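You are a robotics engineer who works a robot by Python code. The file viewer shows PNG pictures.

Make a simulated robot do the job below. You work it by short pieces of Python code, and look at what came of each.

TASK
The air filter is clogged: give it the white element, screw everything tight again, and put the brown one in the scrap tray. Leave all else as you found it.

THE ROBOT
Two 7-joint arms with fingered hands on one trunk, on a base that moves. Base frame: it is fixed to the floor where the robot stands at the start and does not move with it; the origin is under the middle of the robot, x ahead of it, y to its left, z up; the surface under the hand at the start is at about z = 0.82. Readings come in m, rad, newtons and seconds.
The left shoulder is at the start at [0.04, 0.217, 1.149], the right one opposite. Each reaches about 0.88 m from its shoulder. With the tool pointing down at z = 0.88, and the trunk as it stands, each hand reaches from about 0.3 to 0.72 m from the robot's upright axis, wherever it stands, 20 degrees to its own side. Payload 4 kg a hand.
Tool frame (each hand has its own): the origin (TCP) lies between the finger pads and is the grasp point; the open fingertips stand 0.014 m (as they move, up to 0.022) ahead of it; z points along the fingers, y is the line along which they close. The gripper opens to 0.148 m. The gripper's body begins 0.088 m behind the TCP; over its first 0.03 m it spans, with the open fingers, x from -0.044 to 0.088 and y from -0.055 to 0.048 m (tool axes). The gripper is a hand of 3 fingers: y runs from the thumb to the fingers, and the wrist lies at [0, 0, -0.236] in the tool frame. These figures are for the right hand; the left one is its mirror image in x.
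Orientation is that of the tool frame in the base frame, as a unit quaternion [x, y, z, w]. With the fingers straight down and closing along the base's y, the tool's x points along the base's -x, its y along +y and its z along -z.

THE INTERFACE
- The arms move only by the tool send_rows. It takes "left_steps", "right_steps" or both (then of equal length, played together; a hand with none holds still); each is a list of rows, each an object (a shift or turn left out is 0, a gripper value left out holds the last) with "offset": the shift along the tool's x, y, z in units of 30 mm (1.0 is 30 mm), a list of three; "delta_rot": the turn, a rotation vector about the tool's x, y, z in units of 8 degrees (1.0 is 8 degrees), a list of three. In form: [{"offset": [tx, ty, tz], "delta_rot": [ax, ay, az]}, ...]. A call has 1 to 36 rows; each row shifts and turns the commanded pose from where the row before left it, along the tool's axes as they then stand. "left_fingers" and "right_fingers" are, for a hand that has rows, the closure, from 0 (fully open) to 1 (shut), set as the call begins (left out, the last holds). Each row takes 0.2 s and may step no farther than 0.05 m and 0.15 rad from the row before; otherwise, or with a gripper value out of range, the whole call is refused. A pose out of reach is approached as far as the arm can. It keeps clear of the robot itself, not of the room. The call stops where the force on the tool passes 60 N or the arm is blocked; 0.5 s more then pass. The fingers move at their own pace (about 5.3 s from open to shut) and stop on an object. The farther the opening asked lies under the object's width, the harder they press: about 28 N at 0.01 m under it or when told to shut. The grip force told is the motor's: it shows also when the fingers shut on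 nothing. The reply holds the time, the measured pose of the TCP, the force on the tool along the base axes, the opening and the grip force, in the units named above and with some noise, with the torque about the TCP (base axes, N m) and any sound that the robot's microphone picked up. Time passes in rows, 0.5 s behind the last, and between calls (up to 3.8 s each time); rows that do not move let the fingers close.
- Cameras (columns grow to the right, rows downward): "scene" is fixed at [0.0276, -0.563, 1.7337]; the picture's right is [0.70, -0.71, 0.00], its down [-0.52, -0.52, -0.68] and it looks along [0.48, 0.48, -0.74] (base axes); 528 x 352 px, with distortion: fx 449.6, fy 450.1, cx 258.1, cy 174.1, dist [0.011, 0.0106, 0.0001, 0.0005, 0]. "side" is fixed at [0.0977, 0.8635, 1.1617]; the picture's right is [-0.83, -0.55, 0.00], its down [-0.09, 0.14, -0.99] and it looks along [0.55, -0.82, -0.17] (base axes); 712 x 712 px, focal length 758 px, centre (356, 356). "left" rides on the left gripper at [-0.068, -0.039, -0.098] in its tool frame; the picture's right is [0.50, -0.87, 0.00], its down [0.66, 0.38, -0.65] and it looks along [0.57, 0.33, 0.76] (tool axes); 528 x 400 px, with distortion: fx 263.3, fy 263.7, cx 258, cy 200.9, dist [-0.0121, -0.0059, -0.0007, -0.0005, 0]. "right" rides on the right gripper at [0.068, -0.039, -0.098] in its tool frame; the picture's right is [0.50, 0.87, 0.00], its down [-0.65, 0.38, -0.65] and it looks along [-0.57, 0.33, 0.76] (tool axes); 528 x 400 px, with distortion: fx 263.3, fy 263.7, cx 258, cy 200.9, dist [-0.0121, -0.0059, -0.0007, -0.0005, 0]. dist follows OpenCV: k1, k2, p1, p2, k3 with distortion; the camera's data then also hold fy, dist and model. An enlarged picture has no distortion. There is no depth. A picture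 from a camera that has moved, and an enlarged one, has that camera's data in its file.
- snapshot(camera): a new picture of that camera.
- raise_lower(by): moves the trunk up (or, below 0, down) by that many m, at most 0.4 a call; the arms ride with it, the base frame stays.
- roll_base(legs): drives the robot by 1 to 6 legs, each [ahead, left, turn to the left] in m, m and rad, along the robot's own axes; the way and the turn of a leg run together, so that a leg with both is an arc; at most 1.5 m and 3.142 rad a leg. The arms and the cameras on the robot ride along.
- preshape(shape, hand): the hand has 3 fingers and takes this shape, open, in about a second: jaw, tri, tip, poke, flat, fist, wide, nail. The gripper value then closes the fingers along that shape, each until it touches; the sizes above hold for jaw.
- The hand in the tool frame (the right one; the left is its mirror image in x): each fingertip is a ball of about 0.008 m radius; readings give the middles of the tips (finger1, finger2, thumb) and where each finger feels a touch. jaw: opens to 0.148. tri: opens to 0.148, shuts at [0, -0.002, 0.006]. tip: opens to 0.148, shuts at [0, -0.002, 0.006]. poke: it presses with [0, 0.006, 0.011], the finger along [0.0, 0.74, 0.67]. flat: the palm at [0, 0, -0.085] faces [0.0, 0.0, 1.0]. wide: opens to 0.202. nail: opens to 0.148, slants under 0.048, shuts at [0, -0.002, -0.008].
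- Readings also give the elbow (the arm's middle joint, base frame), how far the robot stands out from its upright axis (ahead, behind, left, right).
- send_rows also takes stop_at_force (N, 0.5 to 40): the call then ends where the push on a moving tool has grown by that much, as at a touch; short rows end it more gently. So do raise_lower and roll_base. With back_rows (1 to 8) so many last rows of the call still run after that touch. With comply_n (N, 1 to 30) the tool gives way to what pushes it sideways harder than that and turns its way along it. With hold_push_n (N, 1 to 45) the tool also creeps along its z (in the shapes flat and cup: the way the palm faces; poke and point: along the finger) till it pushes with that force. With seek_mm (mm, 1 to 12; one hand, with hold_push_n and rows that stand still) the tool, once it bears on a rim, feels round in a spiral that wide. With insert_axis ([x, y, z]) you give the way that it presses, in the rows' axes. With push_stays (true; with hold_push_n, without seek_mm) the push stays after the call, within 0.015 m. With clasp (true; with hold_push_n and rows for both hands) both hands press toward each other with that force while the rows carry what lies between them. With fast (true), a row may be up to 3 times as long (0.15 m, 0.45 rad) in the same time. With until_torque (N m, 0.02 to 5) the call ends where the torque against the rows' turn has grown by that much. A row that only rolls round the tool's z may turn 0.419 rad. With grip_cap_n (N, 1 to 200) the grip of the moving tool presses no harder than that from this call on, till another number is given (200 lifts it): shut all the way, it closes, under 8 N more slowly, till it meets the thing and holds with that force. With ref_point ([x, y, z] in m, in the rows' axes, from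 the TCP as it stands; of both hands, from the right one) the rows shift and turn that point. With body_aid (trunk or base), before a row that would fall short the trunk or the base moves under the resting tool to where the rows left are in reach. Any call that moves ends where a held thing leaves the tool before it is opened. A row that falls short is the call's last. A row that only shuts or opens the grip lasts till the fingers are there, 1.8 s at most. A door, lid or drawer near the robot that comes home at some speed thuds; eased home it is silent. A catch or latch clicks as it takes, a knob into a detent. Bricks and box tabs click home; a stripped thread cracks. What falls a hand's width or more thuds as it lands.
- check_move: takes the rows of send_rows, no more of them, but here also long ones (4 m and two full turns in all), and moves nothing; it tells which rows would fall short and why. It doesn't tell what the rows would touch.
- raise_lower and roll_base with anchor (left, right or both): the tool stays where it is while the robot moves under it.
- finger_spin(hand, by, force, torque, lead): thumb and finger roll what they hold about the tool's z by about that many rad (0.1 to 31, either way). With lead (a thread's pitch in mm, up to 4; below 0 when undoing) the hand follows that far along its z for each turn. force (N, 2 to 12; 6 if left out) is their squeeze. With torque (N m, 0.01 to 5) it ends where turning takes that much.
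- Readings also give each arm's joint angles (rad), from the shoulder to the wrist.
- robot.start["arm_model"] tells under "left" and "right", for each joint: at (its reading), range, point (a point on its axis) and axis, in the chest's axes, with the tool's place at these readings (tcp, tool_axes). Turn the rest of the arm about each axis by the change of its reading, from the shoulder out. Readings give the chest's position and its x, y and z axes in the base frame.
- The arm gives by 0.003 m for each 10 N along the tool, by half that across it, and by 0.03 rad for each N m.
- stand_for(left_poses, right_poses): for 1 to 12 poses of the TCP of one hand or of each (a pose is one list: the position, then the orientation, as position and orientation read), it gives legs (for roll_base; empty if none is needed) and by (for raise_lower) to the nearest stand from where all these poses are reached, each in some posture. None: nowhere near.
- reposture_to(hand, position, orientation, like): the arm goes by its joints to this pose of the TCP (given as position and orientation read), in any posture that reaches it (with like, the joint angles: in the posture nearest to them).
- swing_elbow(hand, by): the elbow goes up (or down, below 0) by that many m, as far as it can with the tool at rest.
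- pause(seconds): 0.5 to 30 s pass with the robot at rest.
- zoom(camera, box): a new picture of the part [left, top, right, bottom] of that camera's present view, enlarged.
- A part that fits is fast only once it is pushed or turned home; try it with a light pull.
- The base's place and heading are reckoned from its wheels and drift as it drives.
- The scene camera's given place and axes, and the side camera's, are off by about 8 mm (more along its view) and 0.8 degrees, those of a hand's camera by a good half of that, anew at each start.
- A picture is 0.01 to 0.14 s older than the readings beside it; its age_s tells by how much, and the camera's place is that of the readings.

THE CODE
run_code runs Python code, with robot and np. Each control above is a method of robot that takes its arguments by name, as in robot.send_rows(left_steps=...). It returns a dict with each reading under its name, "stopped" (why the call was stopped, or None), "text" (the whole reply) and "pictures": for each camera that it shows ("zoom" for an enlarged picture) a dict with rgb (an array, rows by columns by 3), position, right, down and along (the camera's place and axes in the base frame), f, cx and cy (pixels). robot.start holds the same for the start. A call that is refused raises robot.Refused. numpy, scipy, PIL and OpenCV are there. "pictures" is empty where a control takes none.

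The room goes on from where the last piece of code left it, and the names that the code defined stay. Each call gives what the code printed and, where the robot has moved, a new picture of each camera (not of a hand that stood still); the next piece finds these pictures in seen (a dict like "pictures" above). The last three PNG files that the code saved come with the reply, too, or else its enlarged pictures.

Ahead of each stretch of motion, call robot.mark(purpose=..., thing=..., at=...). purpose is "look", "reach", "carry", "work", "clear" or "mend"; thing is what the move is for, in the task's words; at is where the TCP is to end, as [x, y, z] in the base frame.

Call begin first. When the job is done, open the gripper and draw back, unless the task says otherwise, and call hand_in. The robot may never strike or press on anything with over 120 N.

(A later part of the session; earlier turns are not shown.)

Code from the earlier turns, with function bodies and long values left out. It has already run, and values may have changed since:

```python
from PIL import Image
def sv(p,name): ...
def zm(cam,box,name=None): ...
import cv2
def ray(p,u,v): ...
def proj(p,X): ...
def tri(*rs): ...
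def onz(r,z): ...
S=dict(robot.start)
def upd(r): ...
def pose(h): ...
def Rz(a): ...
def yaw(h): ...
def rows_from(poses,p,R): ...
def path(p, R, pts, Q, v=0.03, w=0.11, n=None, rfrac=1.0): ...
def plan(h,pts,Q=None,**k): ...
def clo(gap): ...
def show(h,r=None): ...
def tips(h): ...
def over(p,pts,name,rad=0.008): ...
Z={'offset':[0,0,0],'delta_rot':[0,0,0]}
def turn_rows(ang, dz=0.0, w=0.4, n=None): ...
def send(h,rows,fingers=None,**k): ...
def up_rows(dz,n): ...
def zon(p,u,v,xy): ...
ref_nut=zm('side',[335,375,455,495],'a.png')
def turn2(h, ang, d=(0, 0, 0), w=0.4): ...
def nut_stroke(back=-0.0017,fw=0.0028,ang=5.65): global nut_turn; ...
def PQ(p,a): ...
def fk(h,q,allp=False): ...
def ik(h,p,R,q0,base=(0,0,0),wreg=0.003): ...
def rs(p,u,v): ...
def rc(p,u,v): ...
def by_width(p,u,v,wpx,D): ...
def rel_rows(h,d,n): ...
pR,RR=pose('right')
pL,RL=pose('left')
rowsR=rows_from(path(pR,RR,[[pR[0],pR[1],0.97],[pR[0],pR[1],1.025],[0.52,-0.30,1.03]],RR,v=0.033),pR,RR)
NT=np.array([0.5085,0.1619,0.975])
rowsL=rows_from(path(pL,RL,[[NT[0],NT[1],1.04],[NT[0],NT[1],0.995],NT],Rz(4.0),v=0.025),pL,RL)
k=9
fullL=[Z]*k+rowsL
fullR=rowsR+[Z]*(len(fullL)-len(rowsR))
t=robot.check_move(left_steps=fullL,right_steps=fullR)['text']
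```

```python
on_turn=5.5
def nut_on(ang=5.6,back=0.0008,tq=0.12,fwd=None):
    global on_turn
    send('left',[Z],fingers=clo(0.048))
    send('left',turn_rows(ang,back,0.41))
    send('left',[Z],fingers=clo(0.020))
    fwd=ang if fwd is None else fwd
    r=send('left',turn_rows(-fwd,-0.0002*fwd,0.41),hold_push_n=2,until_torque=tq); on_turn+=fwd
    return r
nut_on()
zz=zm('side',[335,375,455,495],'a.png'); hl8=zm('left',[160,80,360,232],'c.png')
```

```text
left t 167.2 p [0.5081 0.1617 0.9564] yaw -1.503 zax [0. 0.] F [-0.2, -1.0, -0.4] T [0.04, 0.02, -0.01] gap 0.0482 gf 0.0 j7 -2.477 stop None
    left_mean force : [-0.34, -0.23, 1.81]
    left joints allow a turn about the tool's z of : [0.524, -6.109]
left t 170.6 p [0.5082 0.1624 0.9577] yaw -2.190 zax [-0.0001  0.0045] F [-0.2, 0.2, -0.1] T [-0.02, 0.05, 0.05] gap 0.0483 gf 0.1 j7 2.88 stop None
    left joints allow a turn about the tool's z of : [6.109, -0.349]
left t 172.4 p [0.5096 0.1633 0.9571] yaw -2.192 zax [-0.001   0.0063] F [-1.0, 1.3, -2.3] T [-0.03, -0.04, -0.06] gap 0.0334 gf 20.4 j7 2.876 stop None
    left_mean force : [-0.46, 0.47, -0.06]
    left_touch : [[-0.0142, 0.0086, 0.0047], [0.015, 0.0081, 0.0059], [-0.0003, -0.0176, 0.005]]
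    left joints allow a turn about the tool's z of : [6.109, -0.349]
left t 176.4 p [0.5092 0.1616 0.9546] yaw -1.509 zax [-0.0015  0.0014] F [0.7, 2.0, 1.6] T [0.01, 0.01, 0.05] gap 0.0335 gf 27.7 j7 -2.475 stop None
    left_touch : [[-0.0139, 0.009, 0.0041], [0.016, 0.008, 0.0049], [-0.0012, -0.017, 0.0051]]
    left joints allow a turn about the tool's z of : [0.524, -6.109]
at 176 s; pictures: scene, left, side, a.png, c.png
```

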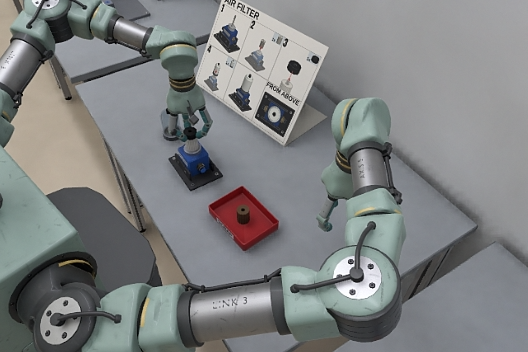

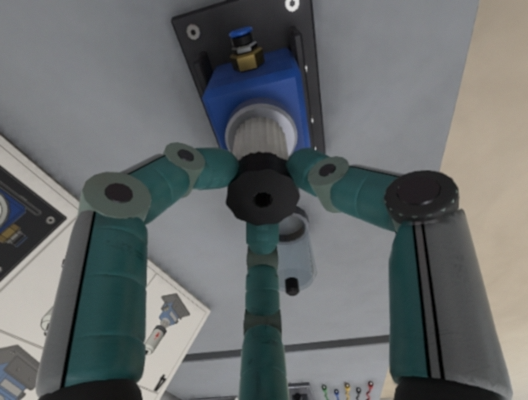

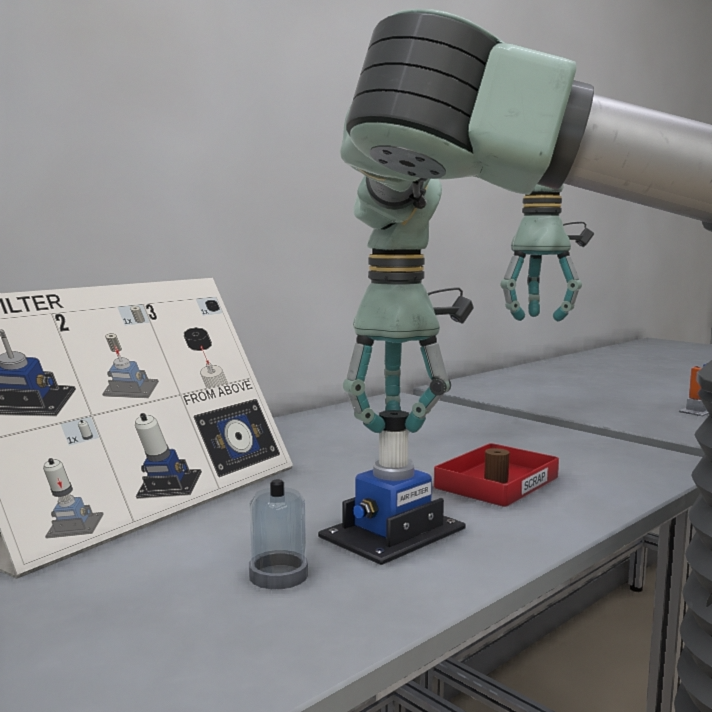

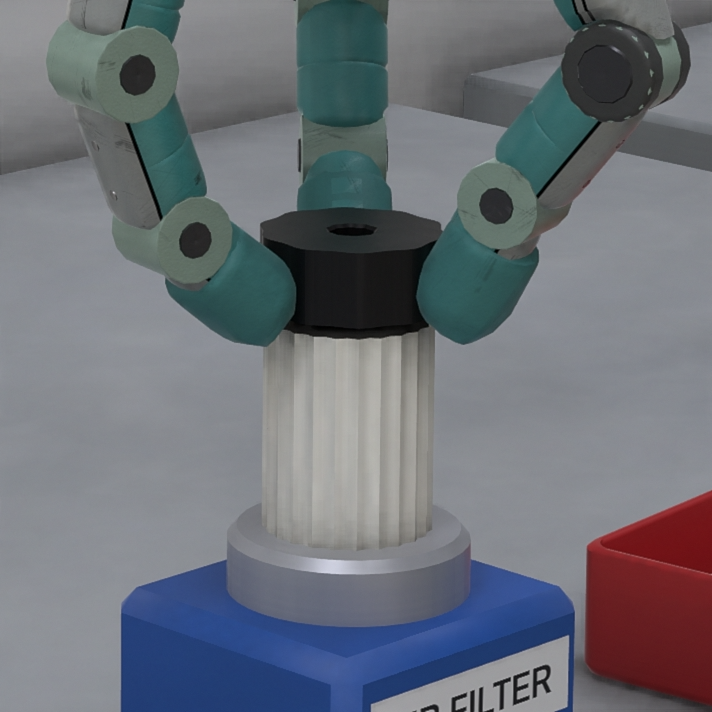

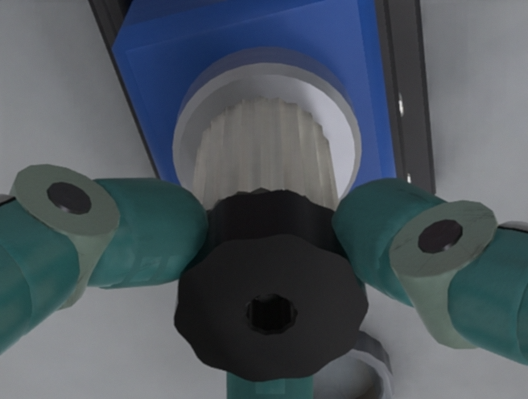

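```python
r=nut_on(back=0.0022)
if r['stopped'] is None: r=nut_on(back=0.0015)
print(on_turn)
zz=zm('side',[335,375,455,495],'a.png'); hl8=zm('left',[160,80,360,232],'c.png')
```

```text
left t 178.3 p [0.509  0.1617 0.9528] yaw -1.506 zax [-0.0015  0.0014] F [-0.3, 0.3, 0.1] T [0.01, 0.02, 0.0] gap 0.0481 gf 0.1 j7 -2.473 stop None
    left_mean force : [0.36, 0.54, 0.48]
    left joints allow a turn about the tool's z of : [0.524, -6.109]
left t 181.8 p [0.5087 0.1616 0.9555] yaw -2.186 zax [ 0.0027 -0.0009] F [-0.3, 1.0, 0.9] T [0.0, -0.01, 0.03] gap 0.0481 gf 0.1 j7 2.908 stop None
    left joints allow a turn about the tool's z of : [6.109, -0.349]
left t 183.8 p [0.5094 0.1619 0.9547] yaw -2.186 zax [-0.0009  0.0018] F [-0.7, 1.2, 0.4] T [0.0, 0.02, 0.01] gap 0.0273 gf 19.6 j7 2.908 stop None
    left_mean force : [-0.17, 0.87, 0.17]
    left_touch : [[-0.0145, 0.009, 0.0063], [0.0153, 0.0085, 0.0064], [0.0009, -0.0159, 0.0063]]
    left joints allow a turn about the tool's z of : [6.109, -0.349]
left t 187.8 p [0.5087 0.1623 0.9529] yaw -1.501 zax [-0.0014 -0.0015] F [-0.6, 0.9, 0.7] T [0.01, 0.02, 0.04] gap 0.0272 gf 21.4 j7 -2.466 stop None
    left_touch : [[-0.0145, 0.0078, 0.0062], [0.0146, 0.0095, 0.0061], [0.0, -0.0162, 0.0056]]
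    left joints allow a turn about the tool's z of : [0.524, -6.109]
left t 189.8 p [0.5088 0.1624 0.9501] yaw -1.499 zax [ 0.0015 -0.0014] F [-0.9, 0.3, -0.4] T [0.01, -0.01, -0.03] gap 0.0471 gf 0.2 j7 -2.464 stop None
    left_mean force : [0.02, 0.28, 0.21]
    left joints allow a turn about the tool's z of : [0.524, -6.109]
left t 193.2 p [0.5078 0.1607 0.9542] yaw -2.186 zax [ 0.0028 -0.0053] F [-0.9, 0.1, 0.3] T [-0.05, 0.03, 0.0] gap 0.0471 gf 0.1 j7 2.925 stop None
    left joints allow a turn about the tool's z of : [6.109, -0.349]
left t 194.8 p [0.5093 0.1618 0.9505] yaw -2.190 zax [ 0.0027 -0.0053] F [-0.9, 0.8, -1.1] T [0.0, 0.02, 0.04] gap 0.0309 gf 28.0 j7 2.923 stop None
    left_mean force : [-0.67, 0.12, 0.2]
    left_touch : [[-0.0144, 0.0084, 0.0056], [0.0146, 0.0087, 0.0051], [0.0015, -0.017, 0.005]]
    left joints allow a turn about the tool's z of : [6.109, -0.349]
left t 198.9 p [0.5095 0.1616 0.949 ] yaw -1.501 zax [0.0013 0.0043] F [0.0, 1.5, 1.6] T [0.02, 0.02, 0.0] gap 0.032 gf 28.0 j7 -2.459 stop None
    left_touch : [[-0.0151, 0.0074, 0.0049], [0.0155, 0.0094, 0.0052], [0.0016, -0.017, 0.0054]]
    left joints allow a turn about the tool's z of : [0.524, -5.934]
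22.299999999999997
at 199 s; pictures: scene, left, side, a.png, c.png
```

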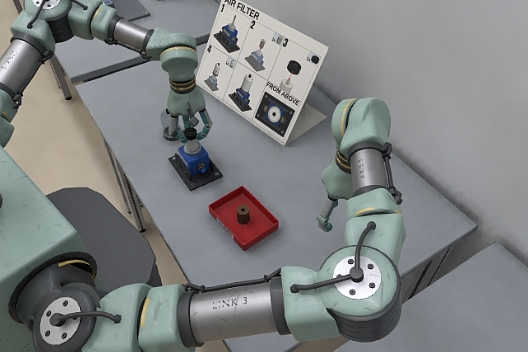

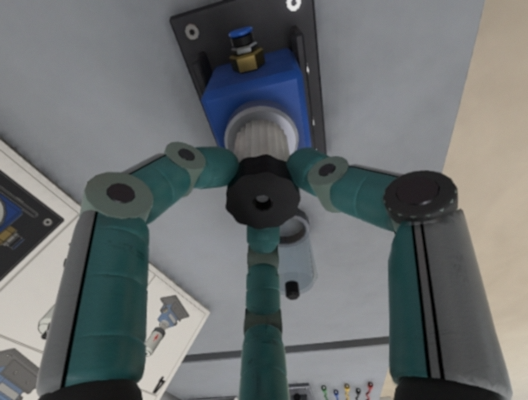

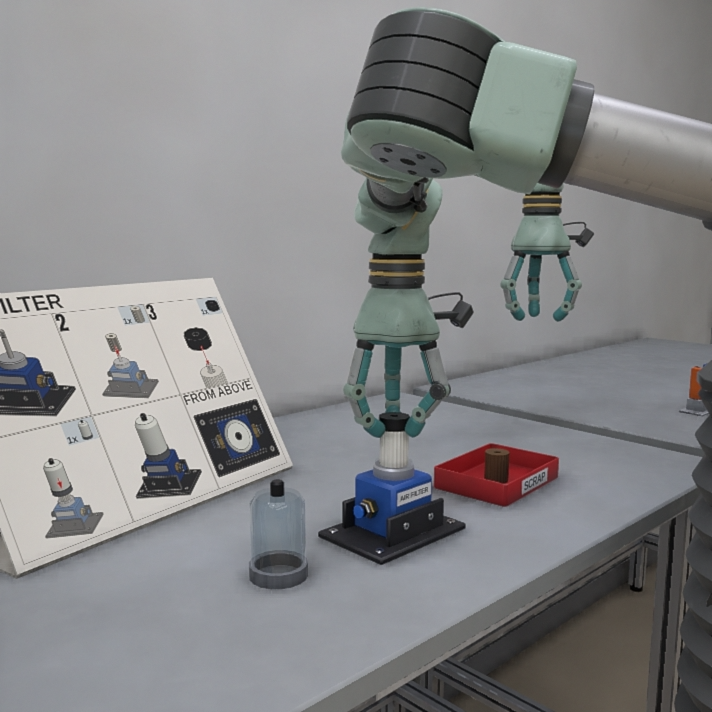

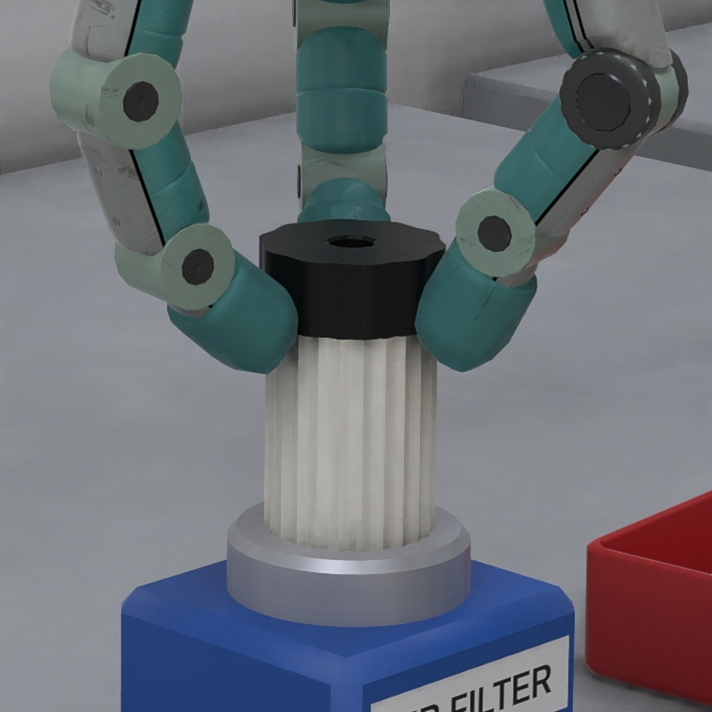

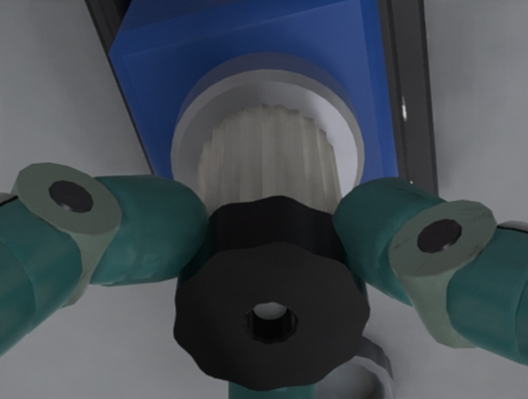

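```python
send('left',[Z],fingers=clo(0.048))
send('left',turn_rows(4.6,0.0055,0.41))
send('left',[Z],fingers=clo(0.018))
y0=yaw('left')
hl9=zm('left',[160,80,360,232],'b.png')
r=send('left',turn_rows(-2.0,-0.0004,0.34)+turn_rows(-1.6,-0.0003,0.08),until_torque=0.12)
print((y0-yaw('left'))%(2*np.pi))
zz=zm('side',[335,375,455,495],'a.png'); hl8=zm('left',[160,80,360,232],'c.png')
```

```text
left t 200.7 p [0.5095 0.1615 0.9467] yaw -1.500 zax [0.0013 0.0043] F [-0.4, 0.4, -0.7] T [0.0, 0.01, 0.01] gap 0.048 gf 0.1 j7 -2.457 stop None
    left_mean force : [0.03, 0.59, 0.68]
    left joints allow a turn about the tool's z of : [0.524, -5.934]
left t 203.7 p [0.5098 0.1622 0.9537] yaw 3.100 zax [0.    0.002] F [-0.2, 1.0, 0.1] T [-0.03, 0.01, 0.03] gap 0.048 gf 0.0 j7 2.005 stop None
    left joints allow a turn about the tool's z of : [5.061, -1.396]
left t 204.9 p [0.508  0.1636 0.9525] yaw 3.098 zax [-0.002  0.002] F [-1.5, 1.0, 0.2] T [-0.04, 0.01, 0.06] gap 0.0318 gf 28.2 j7 2.004 stop None
    left_mean force : [-0.82, 0.53, 0.37]
    left_touch : [[-0.0156, 0.009, 0.0046], [0.0151, 0.0105, 0.005], [0.0009, -0.0163, 0.0041]]
    left joints allow a turn about the tool's z of : [5.061, -1.396]
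left t 210.9 p [0.5099 0.1595 0.9513] yaw -0.170 zax [0.0022 0.0018] F [1.5, -2.4, -0.2] T [-0.01, 0.01, 0.15] gap 0.0322 gf 28.2 j7 -1.143 stop stopped in row 24 (left hand): the torque grew by the amount asked; the commanded pose is now the measured one
    left_touch : [[-0.0138, 0.0111, 0.005], [0.0175, 0.0092, 0.0046], [-0.0007, -0.0162, 0.0045]]
    left joints allow a turn about the tool's z of : [1.745, -4.712]
    stopped in row 24 (left hand) : the torque grew by the amount asked; the commanded pose is now the measured one
3.267873882938945
at 211 s; pictures: scene, left, side, b.png, a.png, c.png
```

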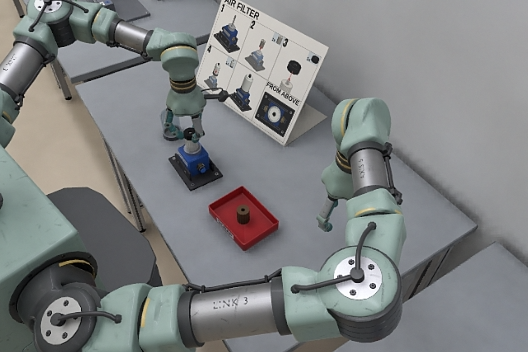

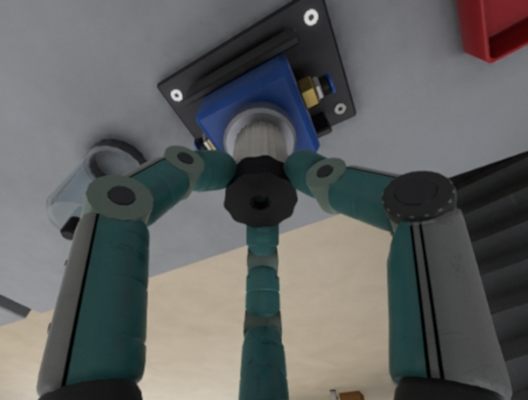

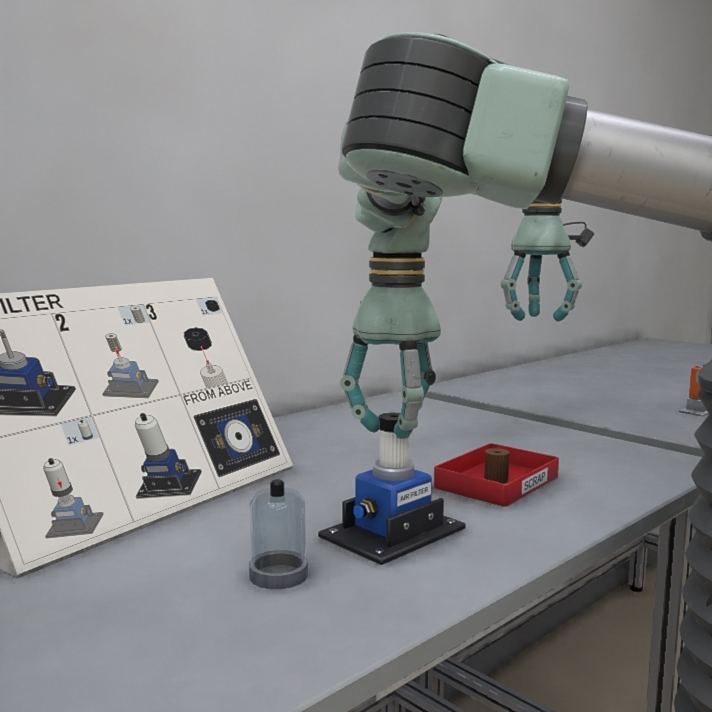

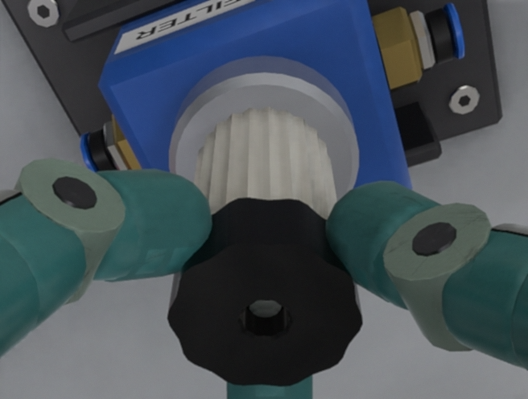

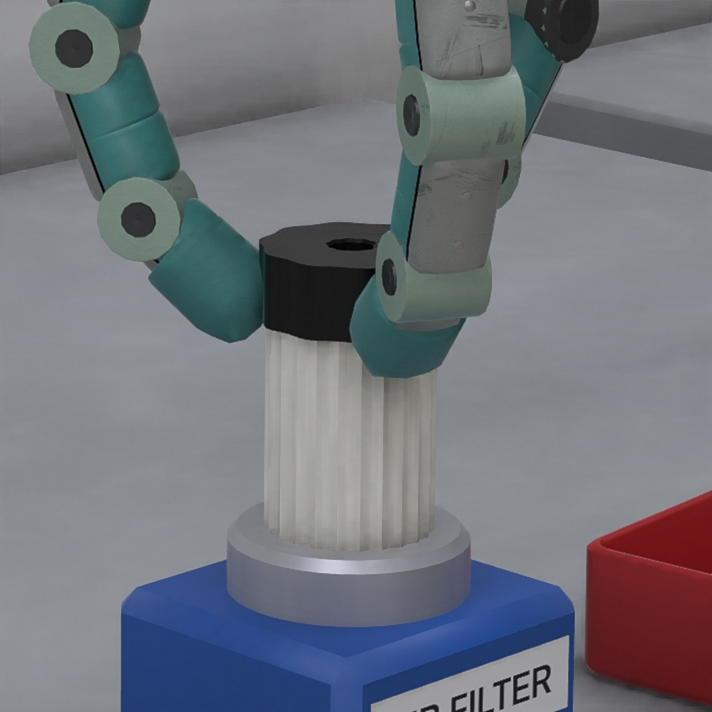

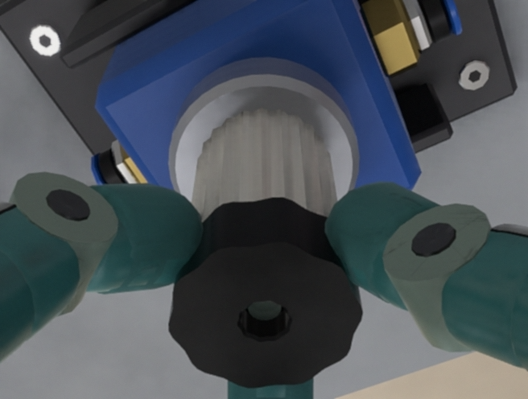

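```python
def avg(cam,box,n=4): return np.mean([zm(cam,box)['rgb'].astype(float) for _ in range(n)],axis=0)
A=avg('side',[335,375,455,495])
r=send('left',turn_rows(-0.045)+[Z,Z])
B=avg('side',[335,375,455,495])
def crop(I): 
    c=np.clip((I[210:360,245:460]/255)**0.5*330,0,255).astype(np.uint8); return cv2.resize(c,None,fx=3,fy=3,interpolation=cv2.INTER_CUBIC)
Image.fromarray(np.vstack([crop(A),crop(B),crop(ref_nut['rgb'].astype(float))])).save('a.png')
```

```text
left t 211.7 p [0.5098 0.1596 0.9514] yaw -0.212 zax [-0.0018  0.0022] F [0.9, -2.8, 0.6] T [-0.02, 0.01, 0.17] gap 0.0321 gf 27.9 j7 -1.187 stop None
    left_mean force : [0.48, -2.74, -0.07]
    left_touch : [[-0.0144, 0.0118, 0.0048], [0.0171, 0.0092, 0.0044], [-0.0007, -0.0163, 0.0037]]
    left joints allow a turn about the tool's z of : [1.745, -4.712]
at 212 s; pictures: scene, side, a.png
```

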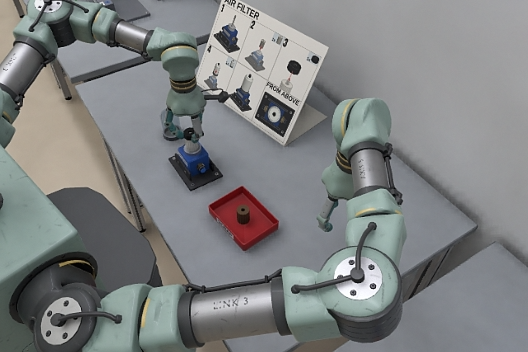

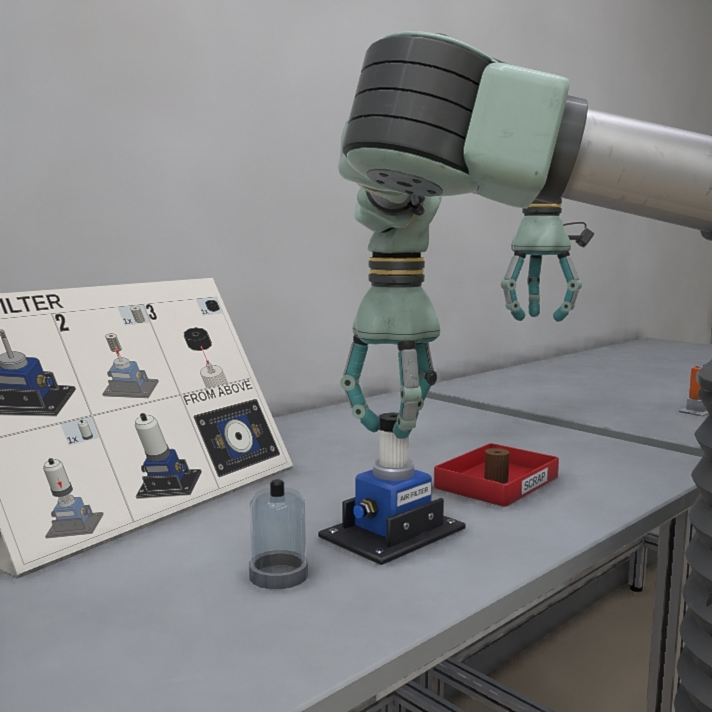

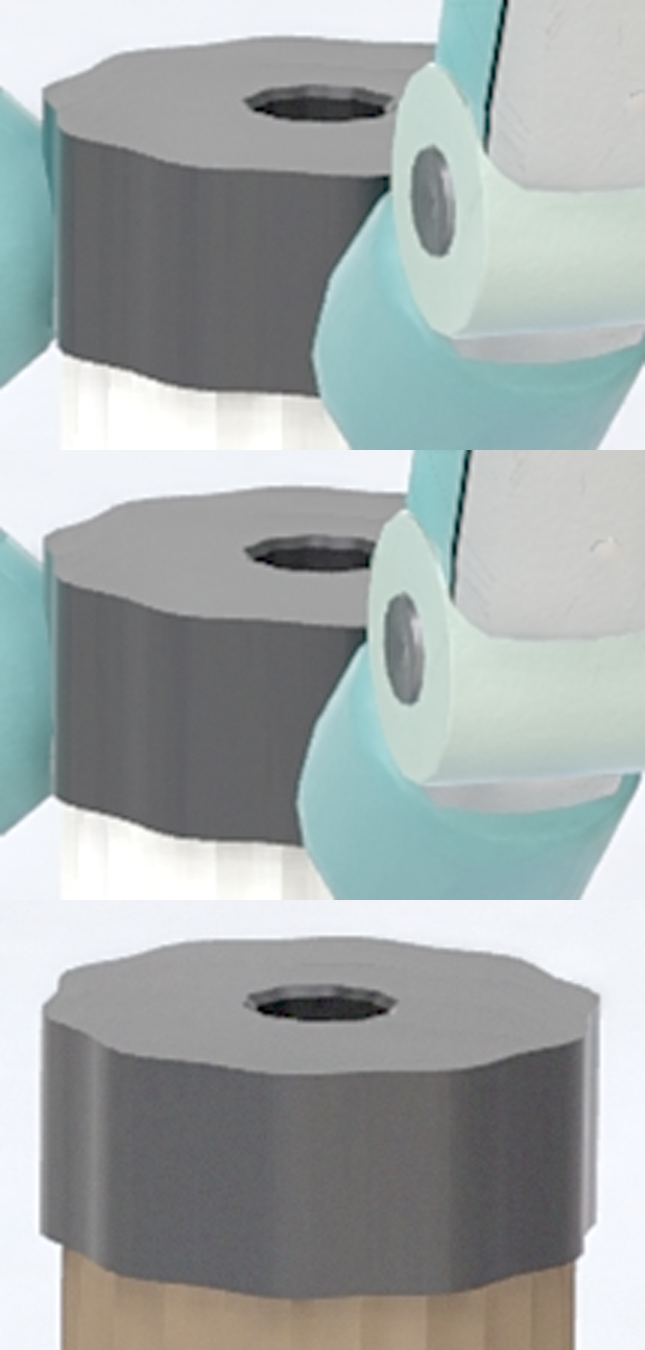

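```python
robot.mark(purpose='clear',thing='nut of the air filter',at=[0.509,0.162,1.0])
r=send('left',[Z],fingers=clo(0.05))
bp=np.array([0.5504,0.3147])
robot.mark(purpose='reach',thing='air filter bowl',at=[*bp,0.88])
p,R=pose('left')
ps=path(p,R,[[p[0],p[1],0.975],[p[0],p[1],1.015],[*bp,1.015],[*bp,0.945],[*bp,0.88]],Rz(2.0),w=0.13)
print(np.array([q for q,_ in ps]))
r=send('left',rows_from(ps,p,R),fingers=clo(0.074))
zz=zm('side',[200,440,360,600],'a.png'); hl8=zm('left',[130,100,390,300],'c.png'); zz=zm('side',[335,375,455,495],'b.png')
```

```text
left t 213.0 p [0.51   0.16   0.9517] yaw -0.216 zax [0.0002 0.002 ] F [-0.1, -0.3, 0.1] T [0.02, -0.01, 0.0] gap 0.0502 gf 0.1 j7 -1.194 stop None
    left_mean force : [0.36, -0.68, -0.77]
    left joints allow a turn about the tool's z of : [1.745, -4.712]
[[0.51   0.16   0.9538]
 [0.51   0.16   0.9601]
 [0.51   0.16   0.9706]
 [0.51   0.16   0.9854]
 [0.5109 0.1636 1.0028]
 [0.5152 0.1799 1.0101]
 [0.5198 0.1975 1.0132]
 [0.5245 0.2154 1.0145]
 [0.5291 0.2333 1.015 ]
 [0.5338 0.2512 1.0147]
 [0.5385 0.2691 1.0131]
 [0.5431 0.2866 1.0095]
 [0.5473 0.3029 1.002 ]
 [0.5501 0.3137 0.9877]
 [0.5504 0.3147 0.9693]
 [0.5504 0.3147 0.9507]
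 [0.5504 0.3147 0.9322]
 [0.5504 0.3147 0.9137]
 [0.5504 0.3147 0.8989]
 [0.5504 0.3147 0.8884]
 [0.5504 0.3147 0.8821]
 [0.5504 0.3147 0.88  ]]
left t 217.8 p [0.5501 0.3154 0.8803] yaw 1.998 zax [-0.0016 -0.0061] F [-0.3, -0.2, -0.2] T [0.01, -0.04, 0.02] gap 0.0739 gf 0.0 j7 0.597 stop None
    left joints allow a turn about the tool's z of : [3.665, -2.793]
at 218 s; pictures: scene, left, side, a.png, c.png, b.png
```

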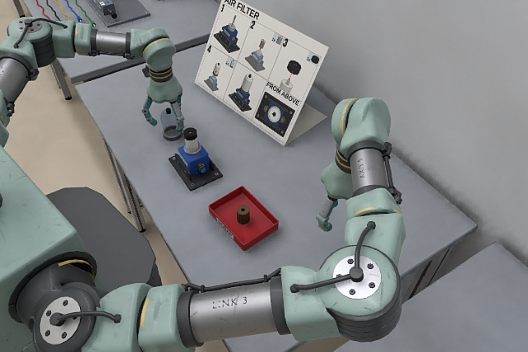

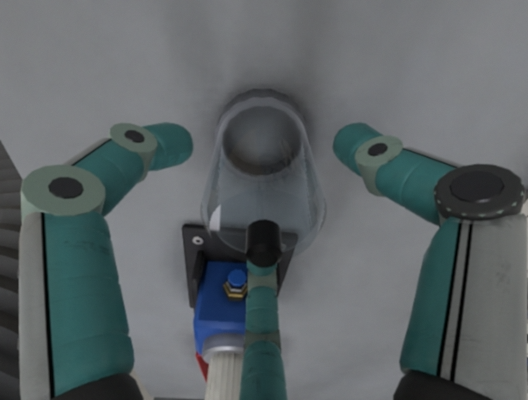

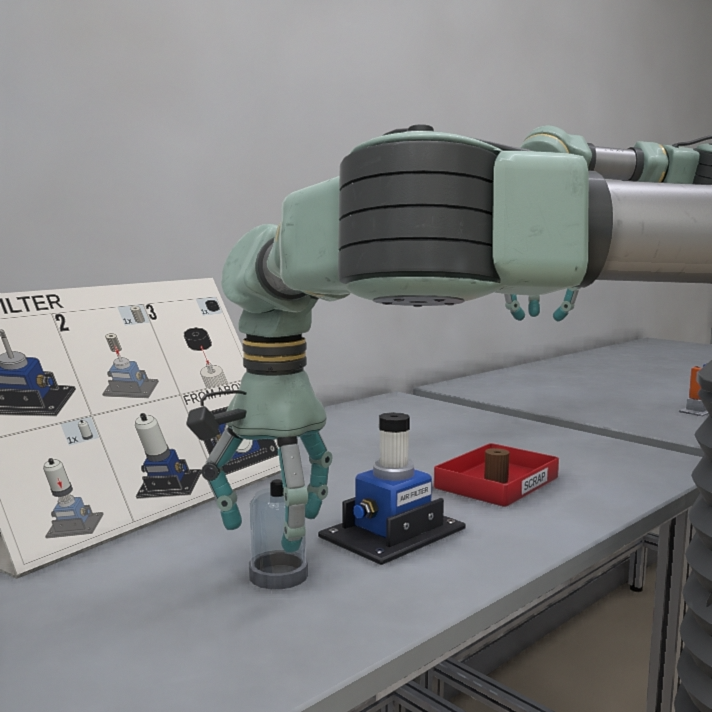

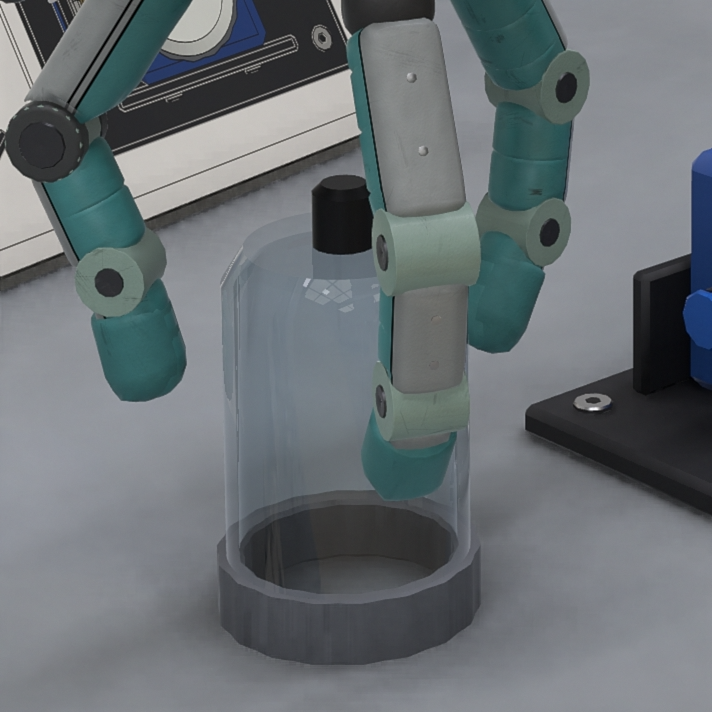

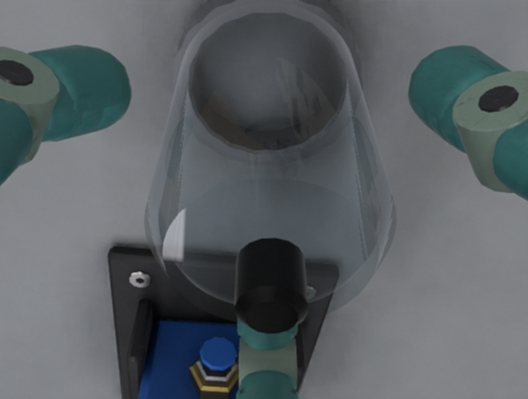

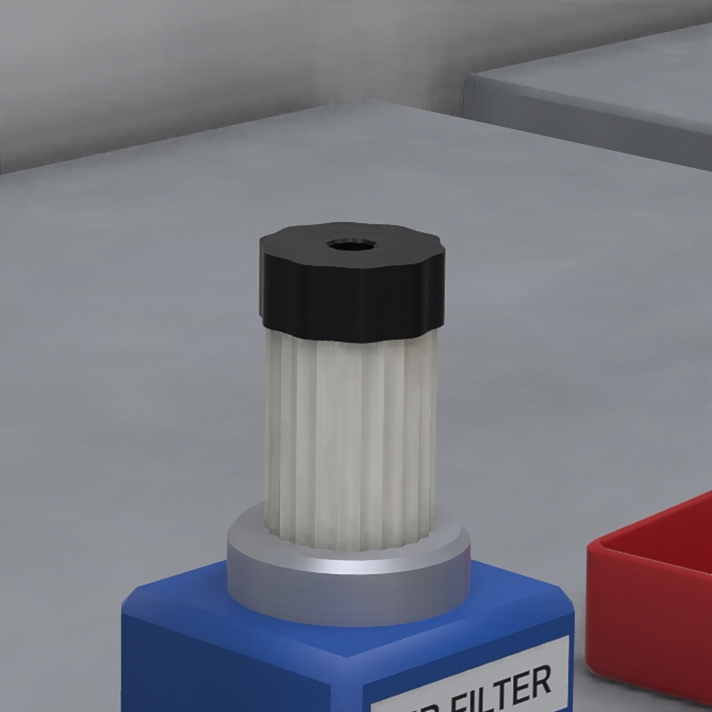

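```python
N=avg('side',[335,375,455,495]).mean(2); O=ref_nut['rgb'].astype(float).mean(2)
def topedge(I):
    out=[]
    for u in range(275,431):
        c=I[208:250,u]; hi=c[:6].mean(); i=np.argmax(c<(hi+55)/2); lo=c[i+3] if i+3<len(c) else c[-1]
        seg=c[max(i-3,0):i+3]; out.append(208+max(i-3,0)+np.sum(np.clip((seg-lo)/(hi-lo),0,1)))
    return np.array(out)
print('nut top edge now/ref px',topedge(N).mean(),topedge(O).mean())
r=send('left',[Z],fingers=clo(0.038))
hl8=zm('left',[130,80,390,280],'c.png')
robot.mark(purpose='carry',thing='air filter bowl',at=[0.509,0.162,0.955])
p,R=pose('left'); BT=np.array([0.509,0.162])
ps=path(p,R,[[p[0],p[1],0.95],[p[0],p[1],1.045],[*BT,1.06],[*BT,1.028]],Rz(4.0),w=0.13)
print(np.array([q for q,_ in ps])[-12:])
rows=rows_from(ps,p,R); t=robot.check_move(left_steps=rows)['text']; print(t)
if 'every row' in t and len(S.get('left_touch',[]))==3 and S['left_gripper_force']>15:
    r=send('left',rows)
    zz=zm('side',[315,290,495,490],'a.png'); zsc=zm('scene',[140,90,245,160],'b.png'); hl8=zm('left',[130,80,390,280],'c.png')
```

```text
nut top edge now/ref px 225.69140435268082 225.53177894620347
left t 219.4 p [0.5493 0.3144 0.8802] yaw 1.998 zax [-0.0016 -0.0061] F [-0.3, -0.1, -0.8] T [0.01, -0.02, 0.03] gap 0.0505 gf 28.0 j7 0.6 stop None
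    left_mean force : [0.16, 0.05, 0.29]
    left_touch : [[-0.0232, 0.015, 0.0043], [0.0243, 0.014, 0.0052], [-0.001, -0.0263, 0.0055]]
    left joints allow a turn about the tool's z of : [3.665, -2.793]
[[0.5479 0.309  1.02  ]
 [0.5444 0.2959 1.0346]
 [0.5398 0.2786 1.0438]
 [0.5349 0.26   1.0493]
 [0.5298 0.2407 1.0523]
 [0.5247 0.2214 1.0539]
 [0.5196 0.2019 1.0549]
 [0.5144 0.1825 1.0543]
 [0.5102 0.1664 1.0493]
 [0.509  0.162  1.0381]
 [0.509  0.162  1.0305]
 [0.509  0.162  1.028 ]]
every row is in reach
left fingertips at the last pose, as now bent (base frame): [[0.504, 0.131, 1.022], [0.54, 0.173, 1.022], [0.486, 0.181, 1.022]]
left t 224.4 p [0.5096 0.1628 1.026 ] yaw -2.286 zax [0.0055 0.0025] F [0.0, -0.7, -1.4] T [0.0, 0.04, -0.02] gap 0.0505 gf 28.0 j7 2.787 stop None
    left_touch : [[-0.0228, 0.0145, 0.0048], [0.0226, 0.0146, 0.0052], [0.0, -0.0251, 0.005]]
    left joints allow a turn about the tool's z of : [5.934, -0.698]
at 224 s; pictures: scene, left, side, a.png, b.png, c.png
```

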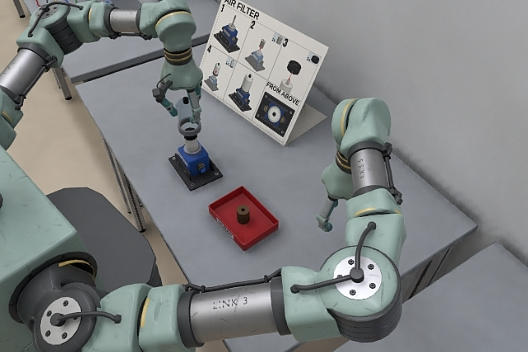

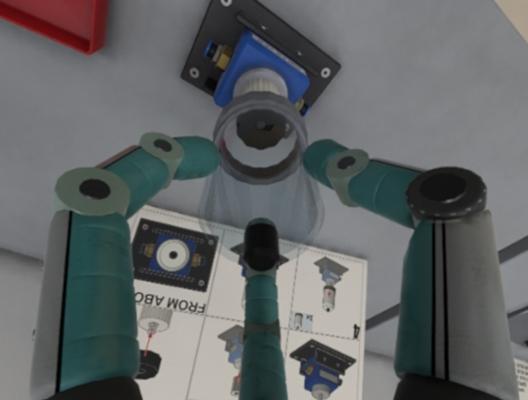

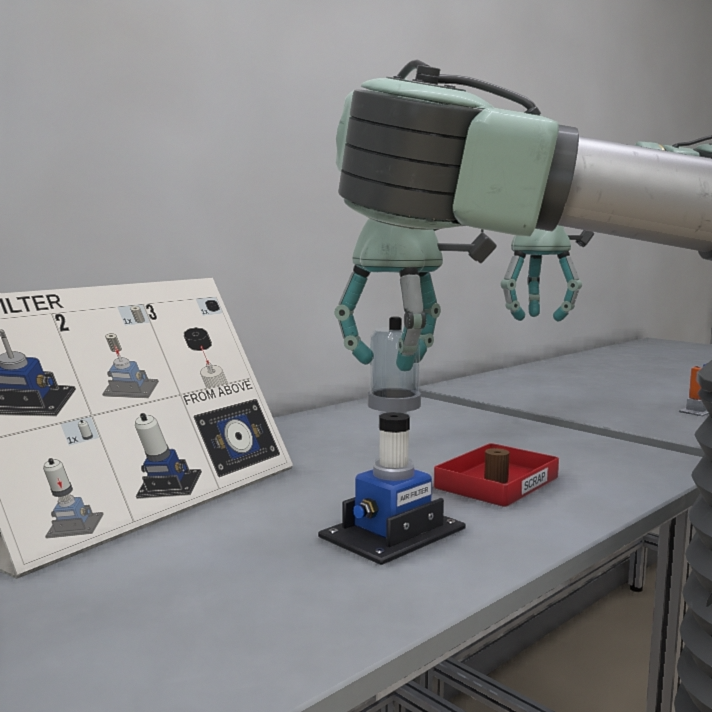

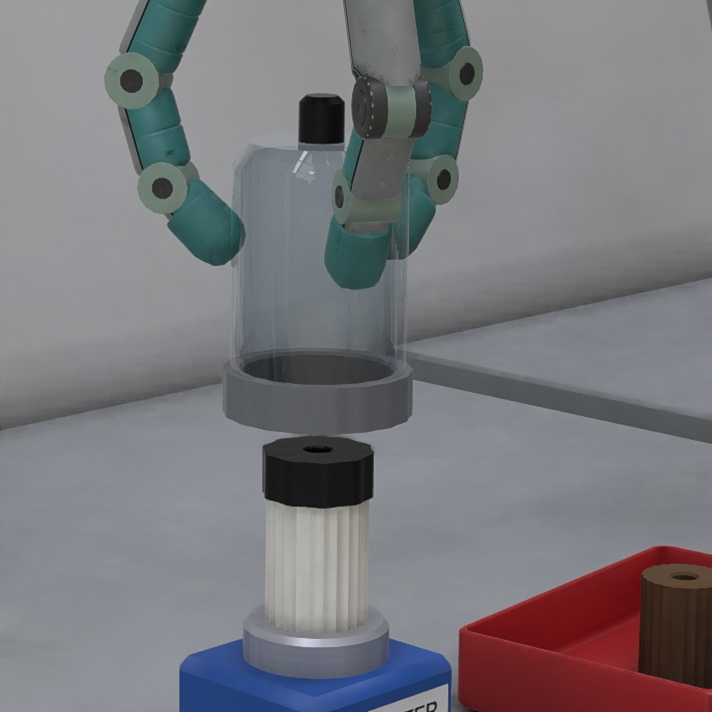

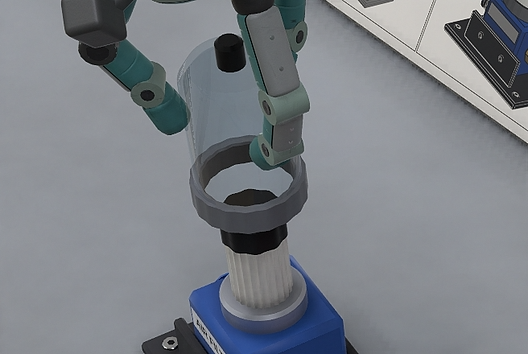

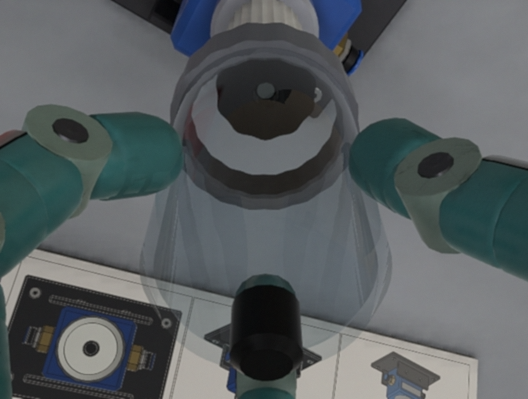

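```python
p,R=pose('left')
r=send('left',plan('left',[[p[0]-0.0004,p[1],0.967]],Rz(4.0),v=0.011))
zz=zm('side',[335,360,455,480],'a.png'); zsc=zm('scene',[150,110,238,169],'b.png'); hl8=zm('left',[130,80,390,280],'c.png')
```

```text
left t 226.1 p [0.5074 0.1627 0.9686] yaw -2.275 zax [-0.0027  0.001 ] F [0.5, 0.0, -0.7] T [0.01, 0.0, 0.01] gap 0.0504 gf 27.3 j7 2.869 stop None
    left_touch : [[-0.0235, 0.0157, 0.0052], [0.0236, 0.0143, 0.0058], [-0.0007, -0.0245, 0.0052]]
    left joints allow a turn about the tool's z of : [5.934, -0.524]
at 226 s; pictures: scene, left, side, a.png, b.png, c.png
```

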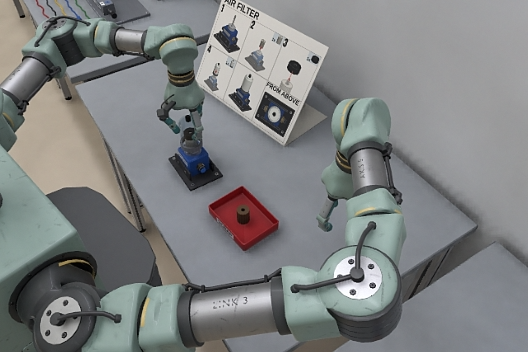

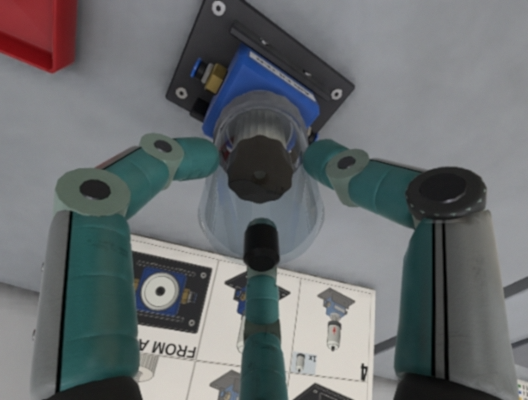

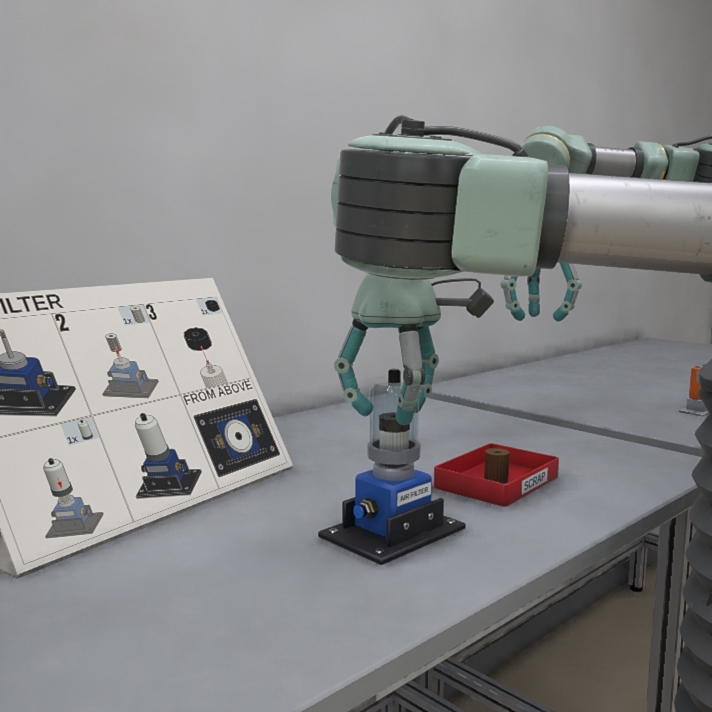

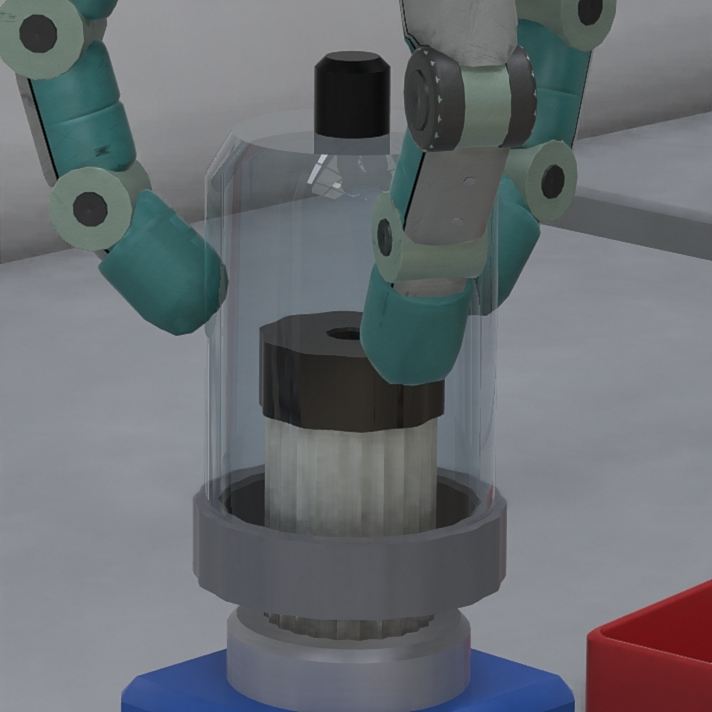

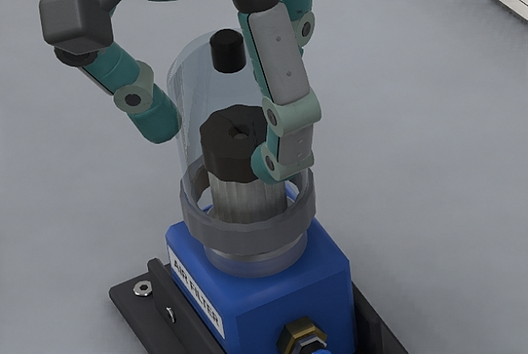

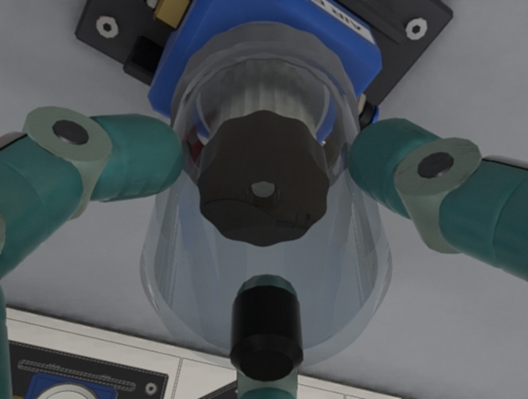

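```python
r=send('left',rel_rows('left',[0.0006,-0.001,-0.005],2)+up_rows(-0.016,8),stop_at_force=3.5)
zz=zm('side',[335,375,455,495],'a.png'); zsc=zm('scene',[150,110,238,169],'b.png')
```

```text
left t 228.2 p [0.5082 0.1616 0.9549] yaw -2.277 zax [-0.0043  0.0046] F [-2.1, 2.9, -0.3] T [-0.01, -0.04, -0.03] gap 0.0505 gf 28.1 j7 2.882 stop stopped in row 8 (left hand): the force on the tool changed by as much as was asked; the commanded pose now lies on the row's line, as far along as the tool got
    left_touch : [[-0.0229, 0.0144, 0.0053], [0.0244, 0.0143, 0.0057], [0.0, -0.0258, 0.0051]]
    left joints allow a turn about the tool's z of : [5.934, -0.524]
    stopped in row 8 (left hand) : the force on the tool changed by as much as was asked; the commanded pose now lies on the row's line, as far along as the tool got
at 228 s; pictures: scene, left, side, a.png, b.png
```

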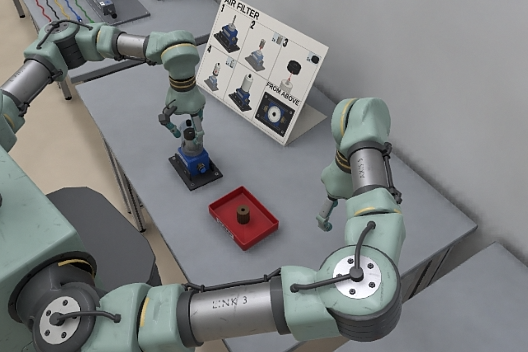

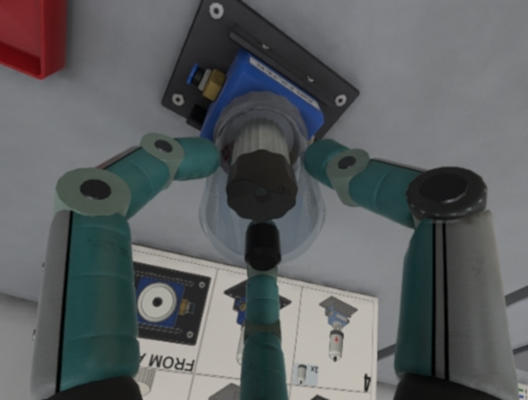

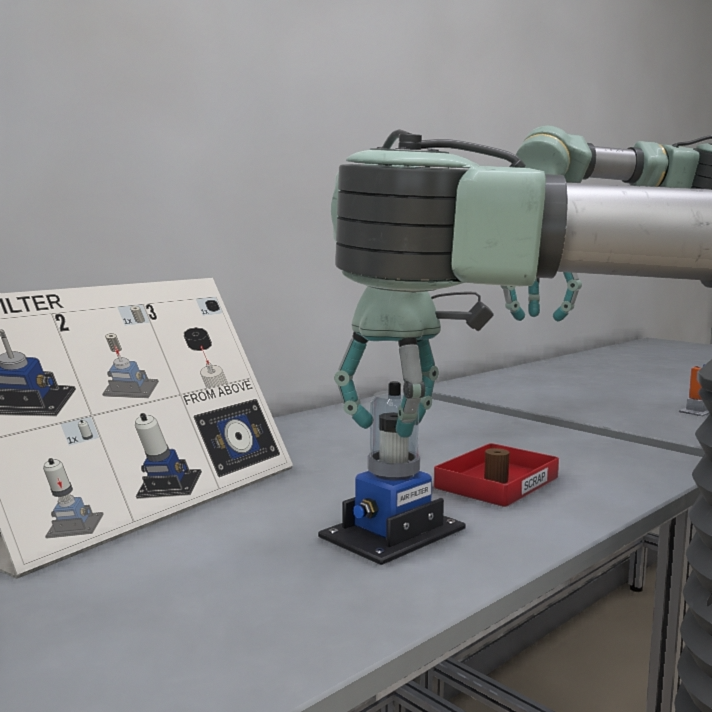

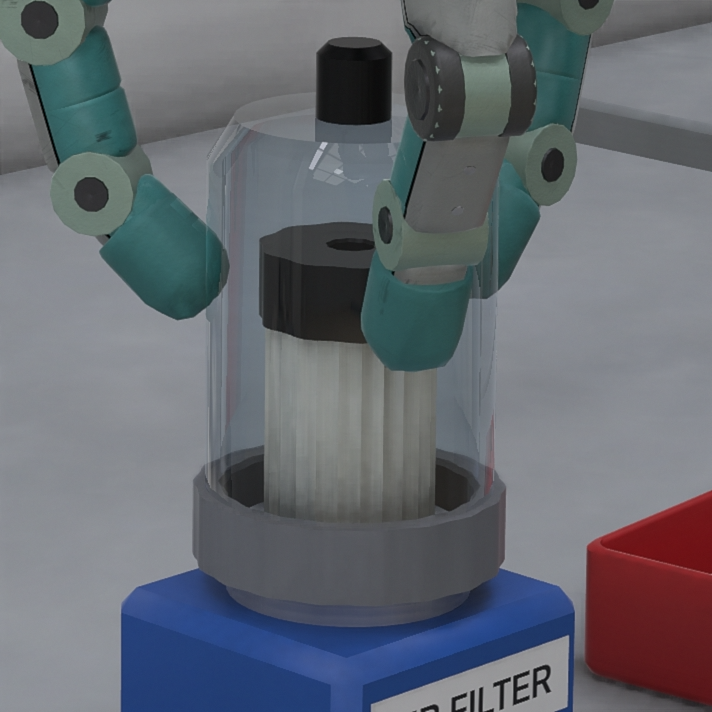

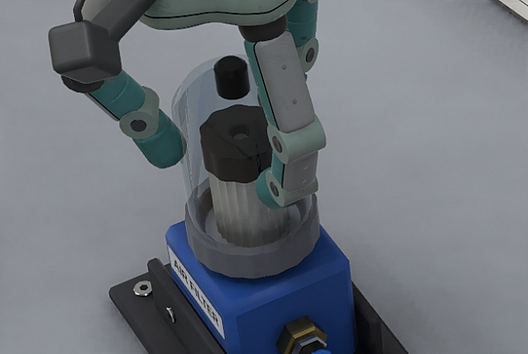

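```python
robot.mark(purpose='work',thing='air filter bowl',at=[0.509,0.162,0.949])
r=send('left',turn2('left',-5.5,(-0.0002,0.0004,-0.00175),0.36),hold_push_n=3,until_torque=0.25); b_on=5.5
zz=zm('side',[335,375,455,495],'a.png')
```

```text
left t 232.5 p [0.5075 0.1614 0.9528] yaw -1.496 zax [-0.003   0.0055] F [-2.3, -0.6, 0.5] T [0.0, 0.0, 0.04] gap 0.0506 gf 27.9 j7 -2.456 stop None
    left_touch : [[-0.0233, 0.0152, 0.0049], [0.0245, 0.0148, 0.0065], [0.0, -0.0265, 0.0047]]
    left joints allow a turn about the tool's z of : [0.524, -5.934]
at 232 s; pictures: scene, left, side, a.png
```

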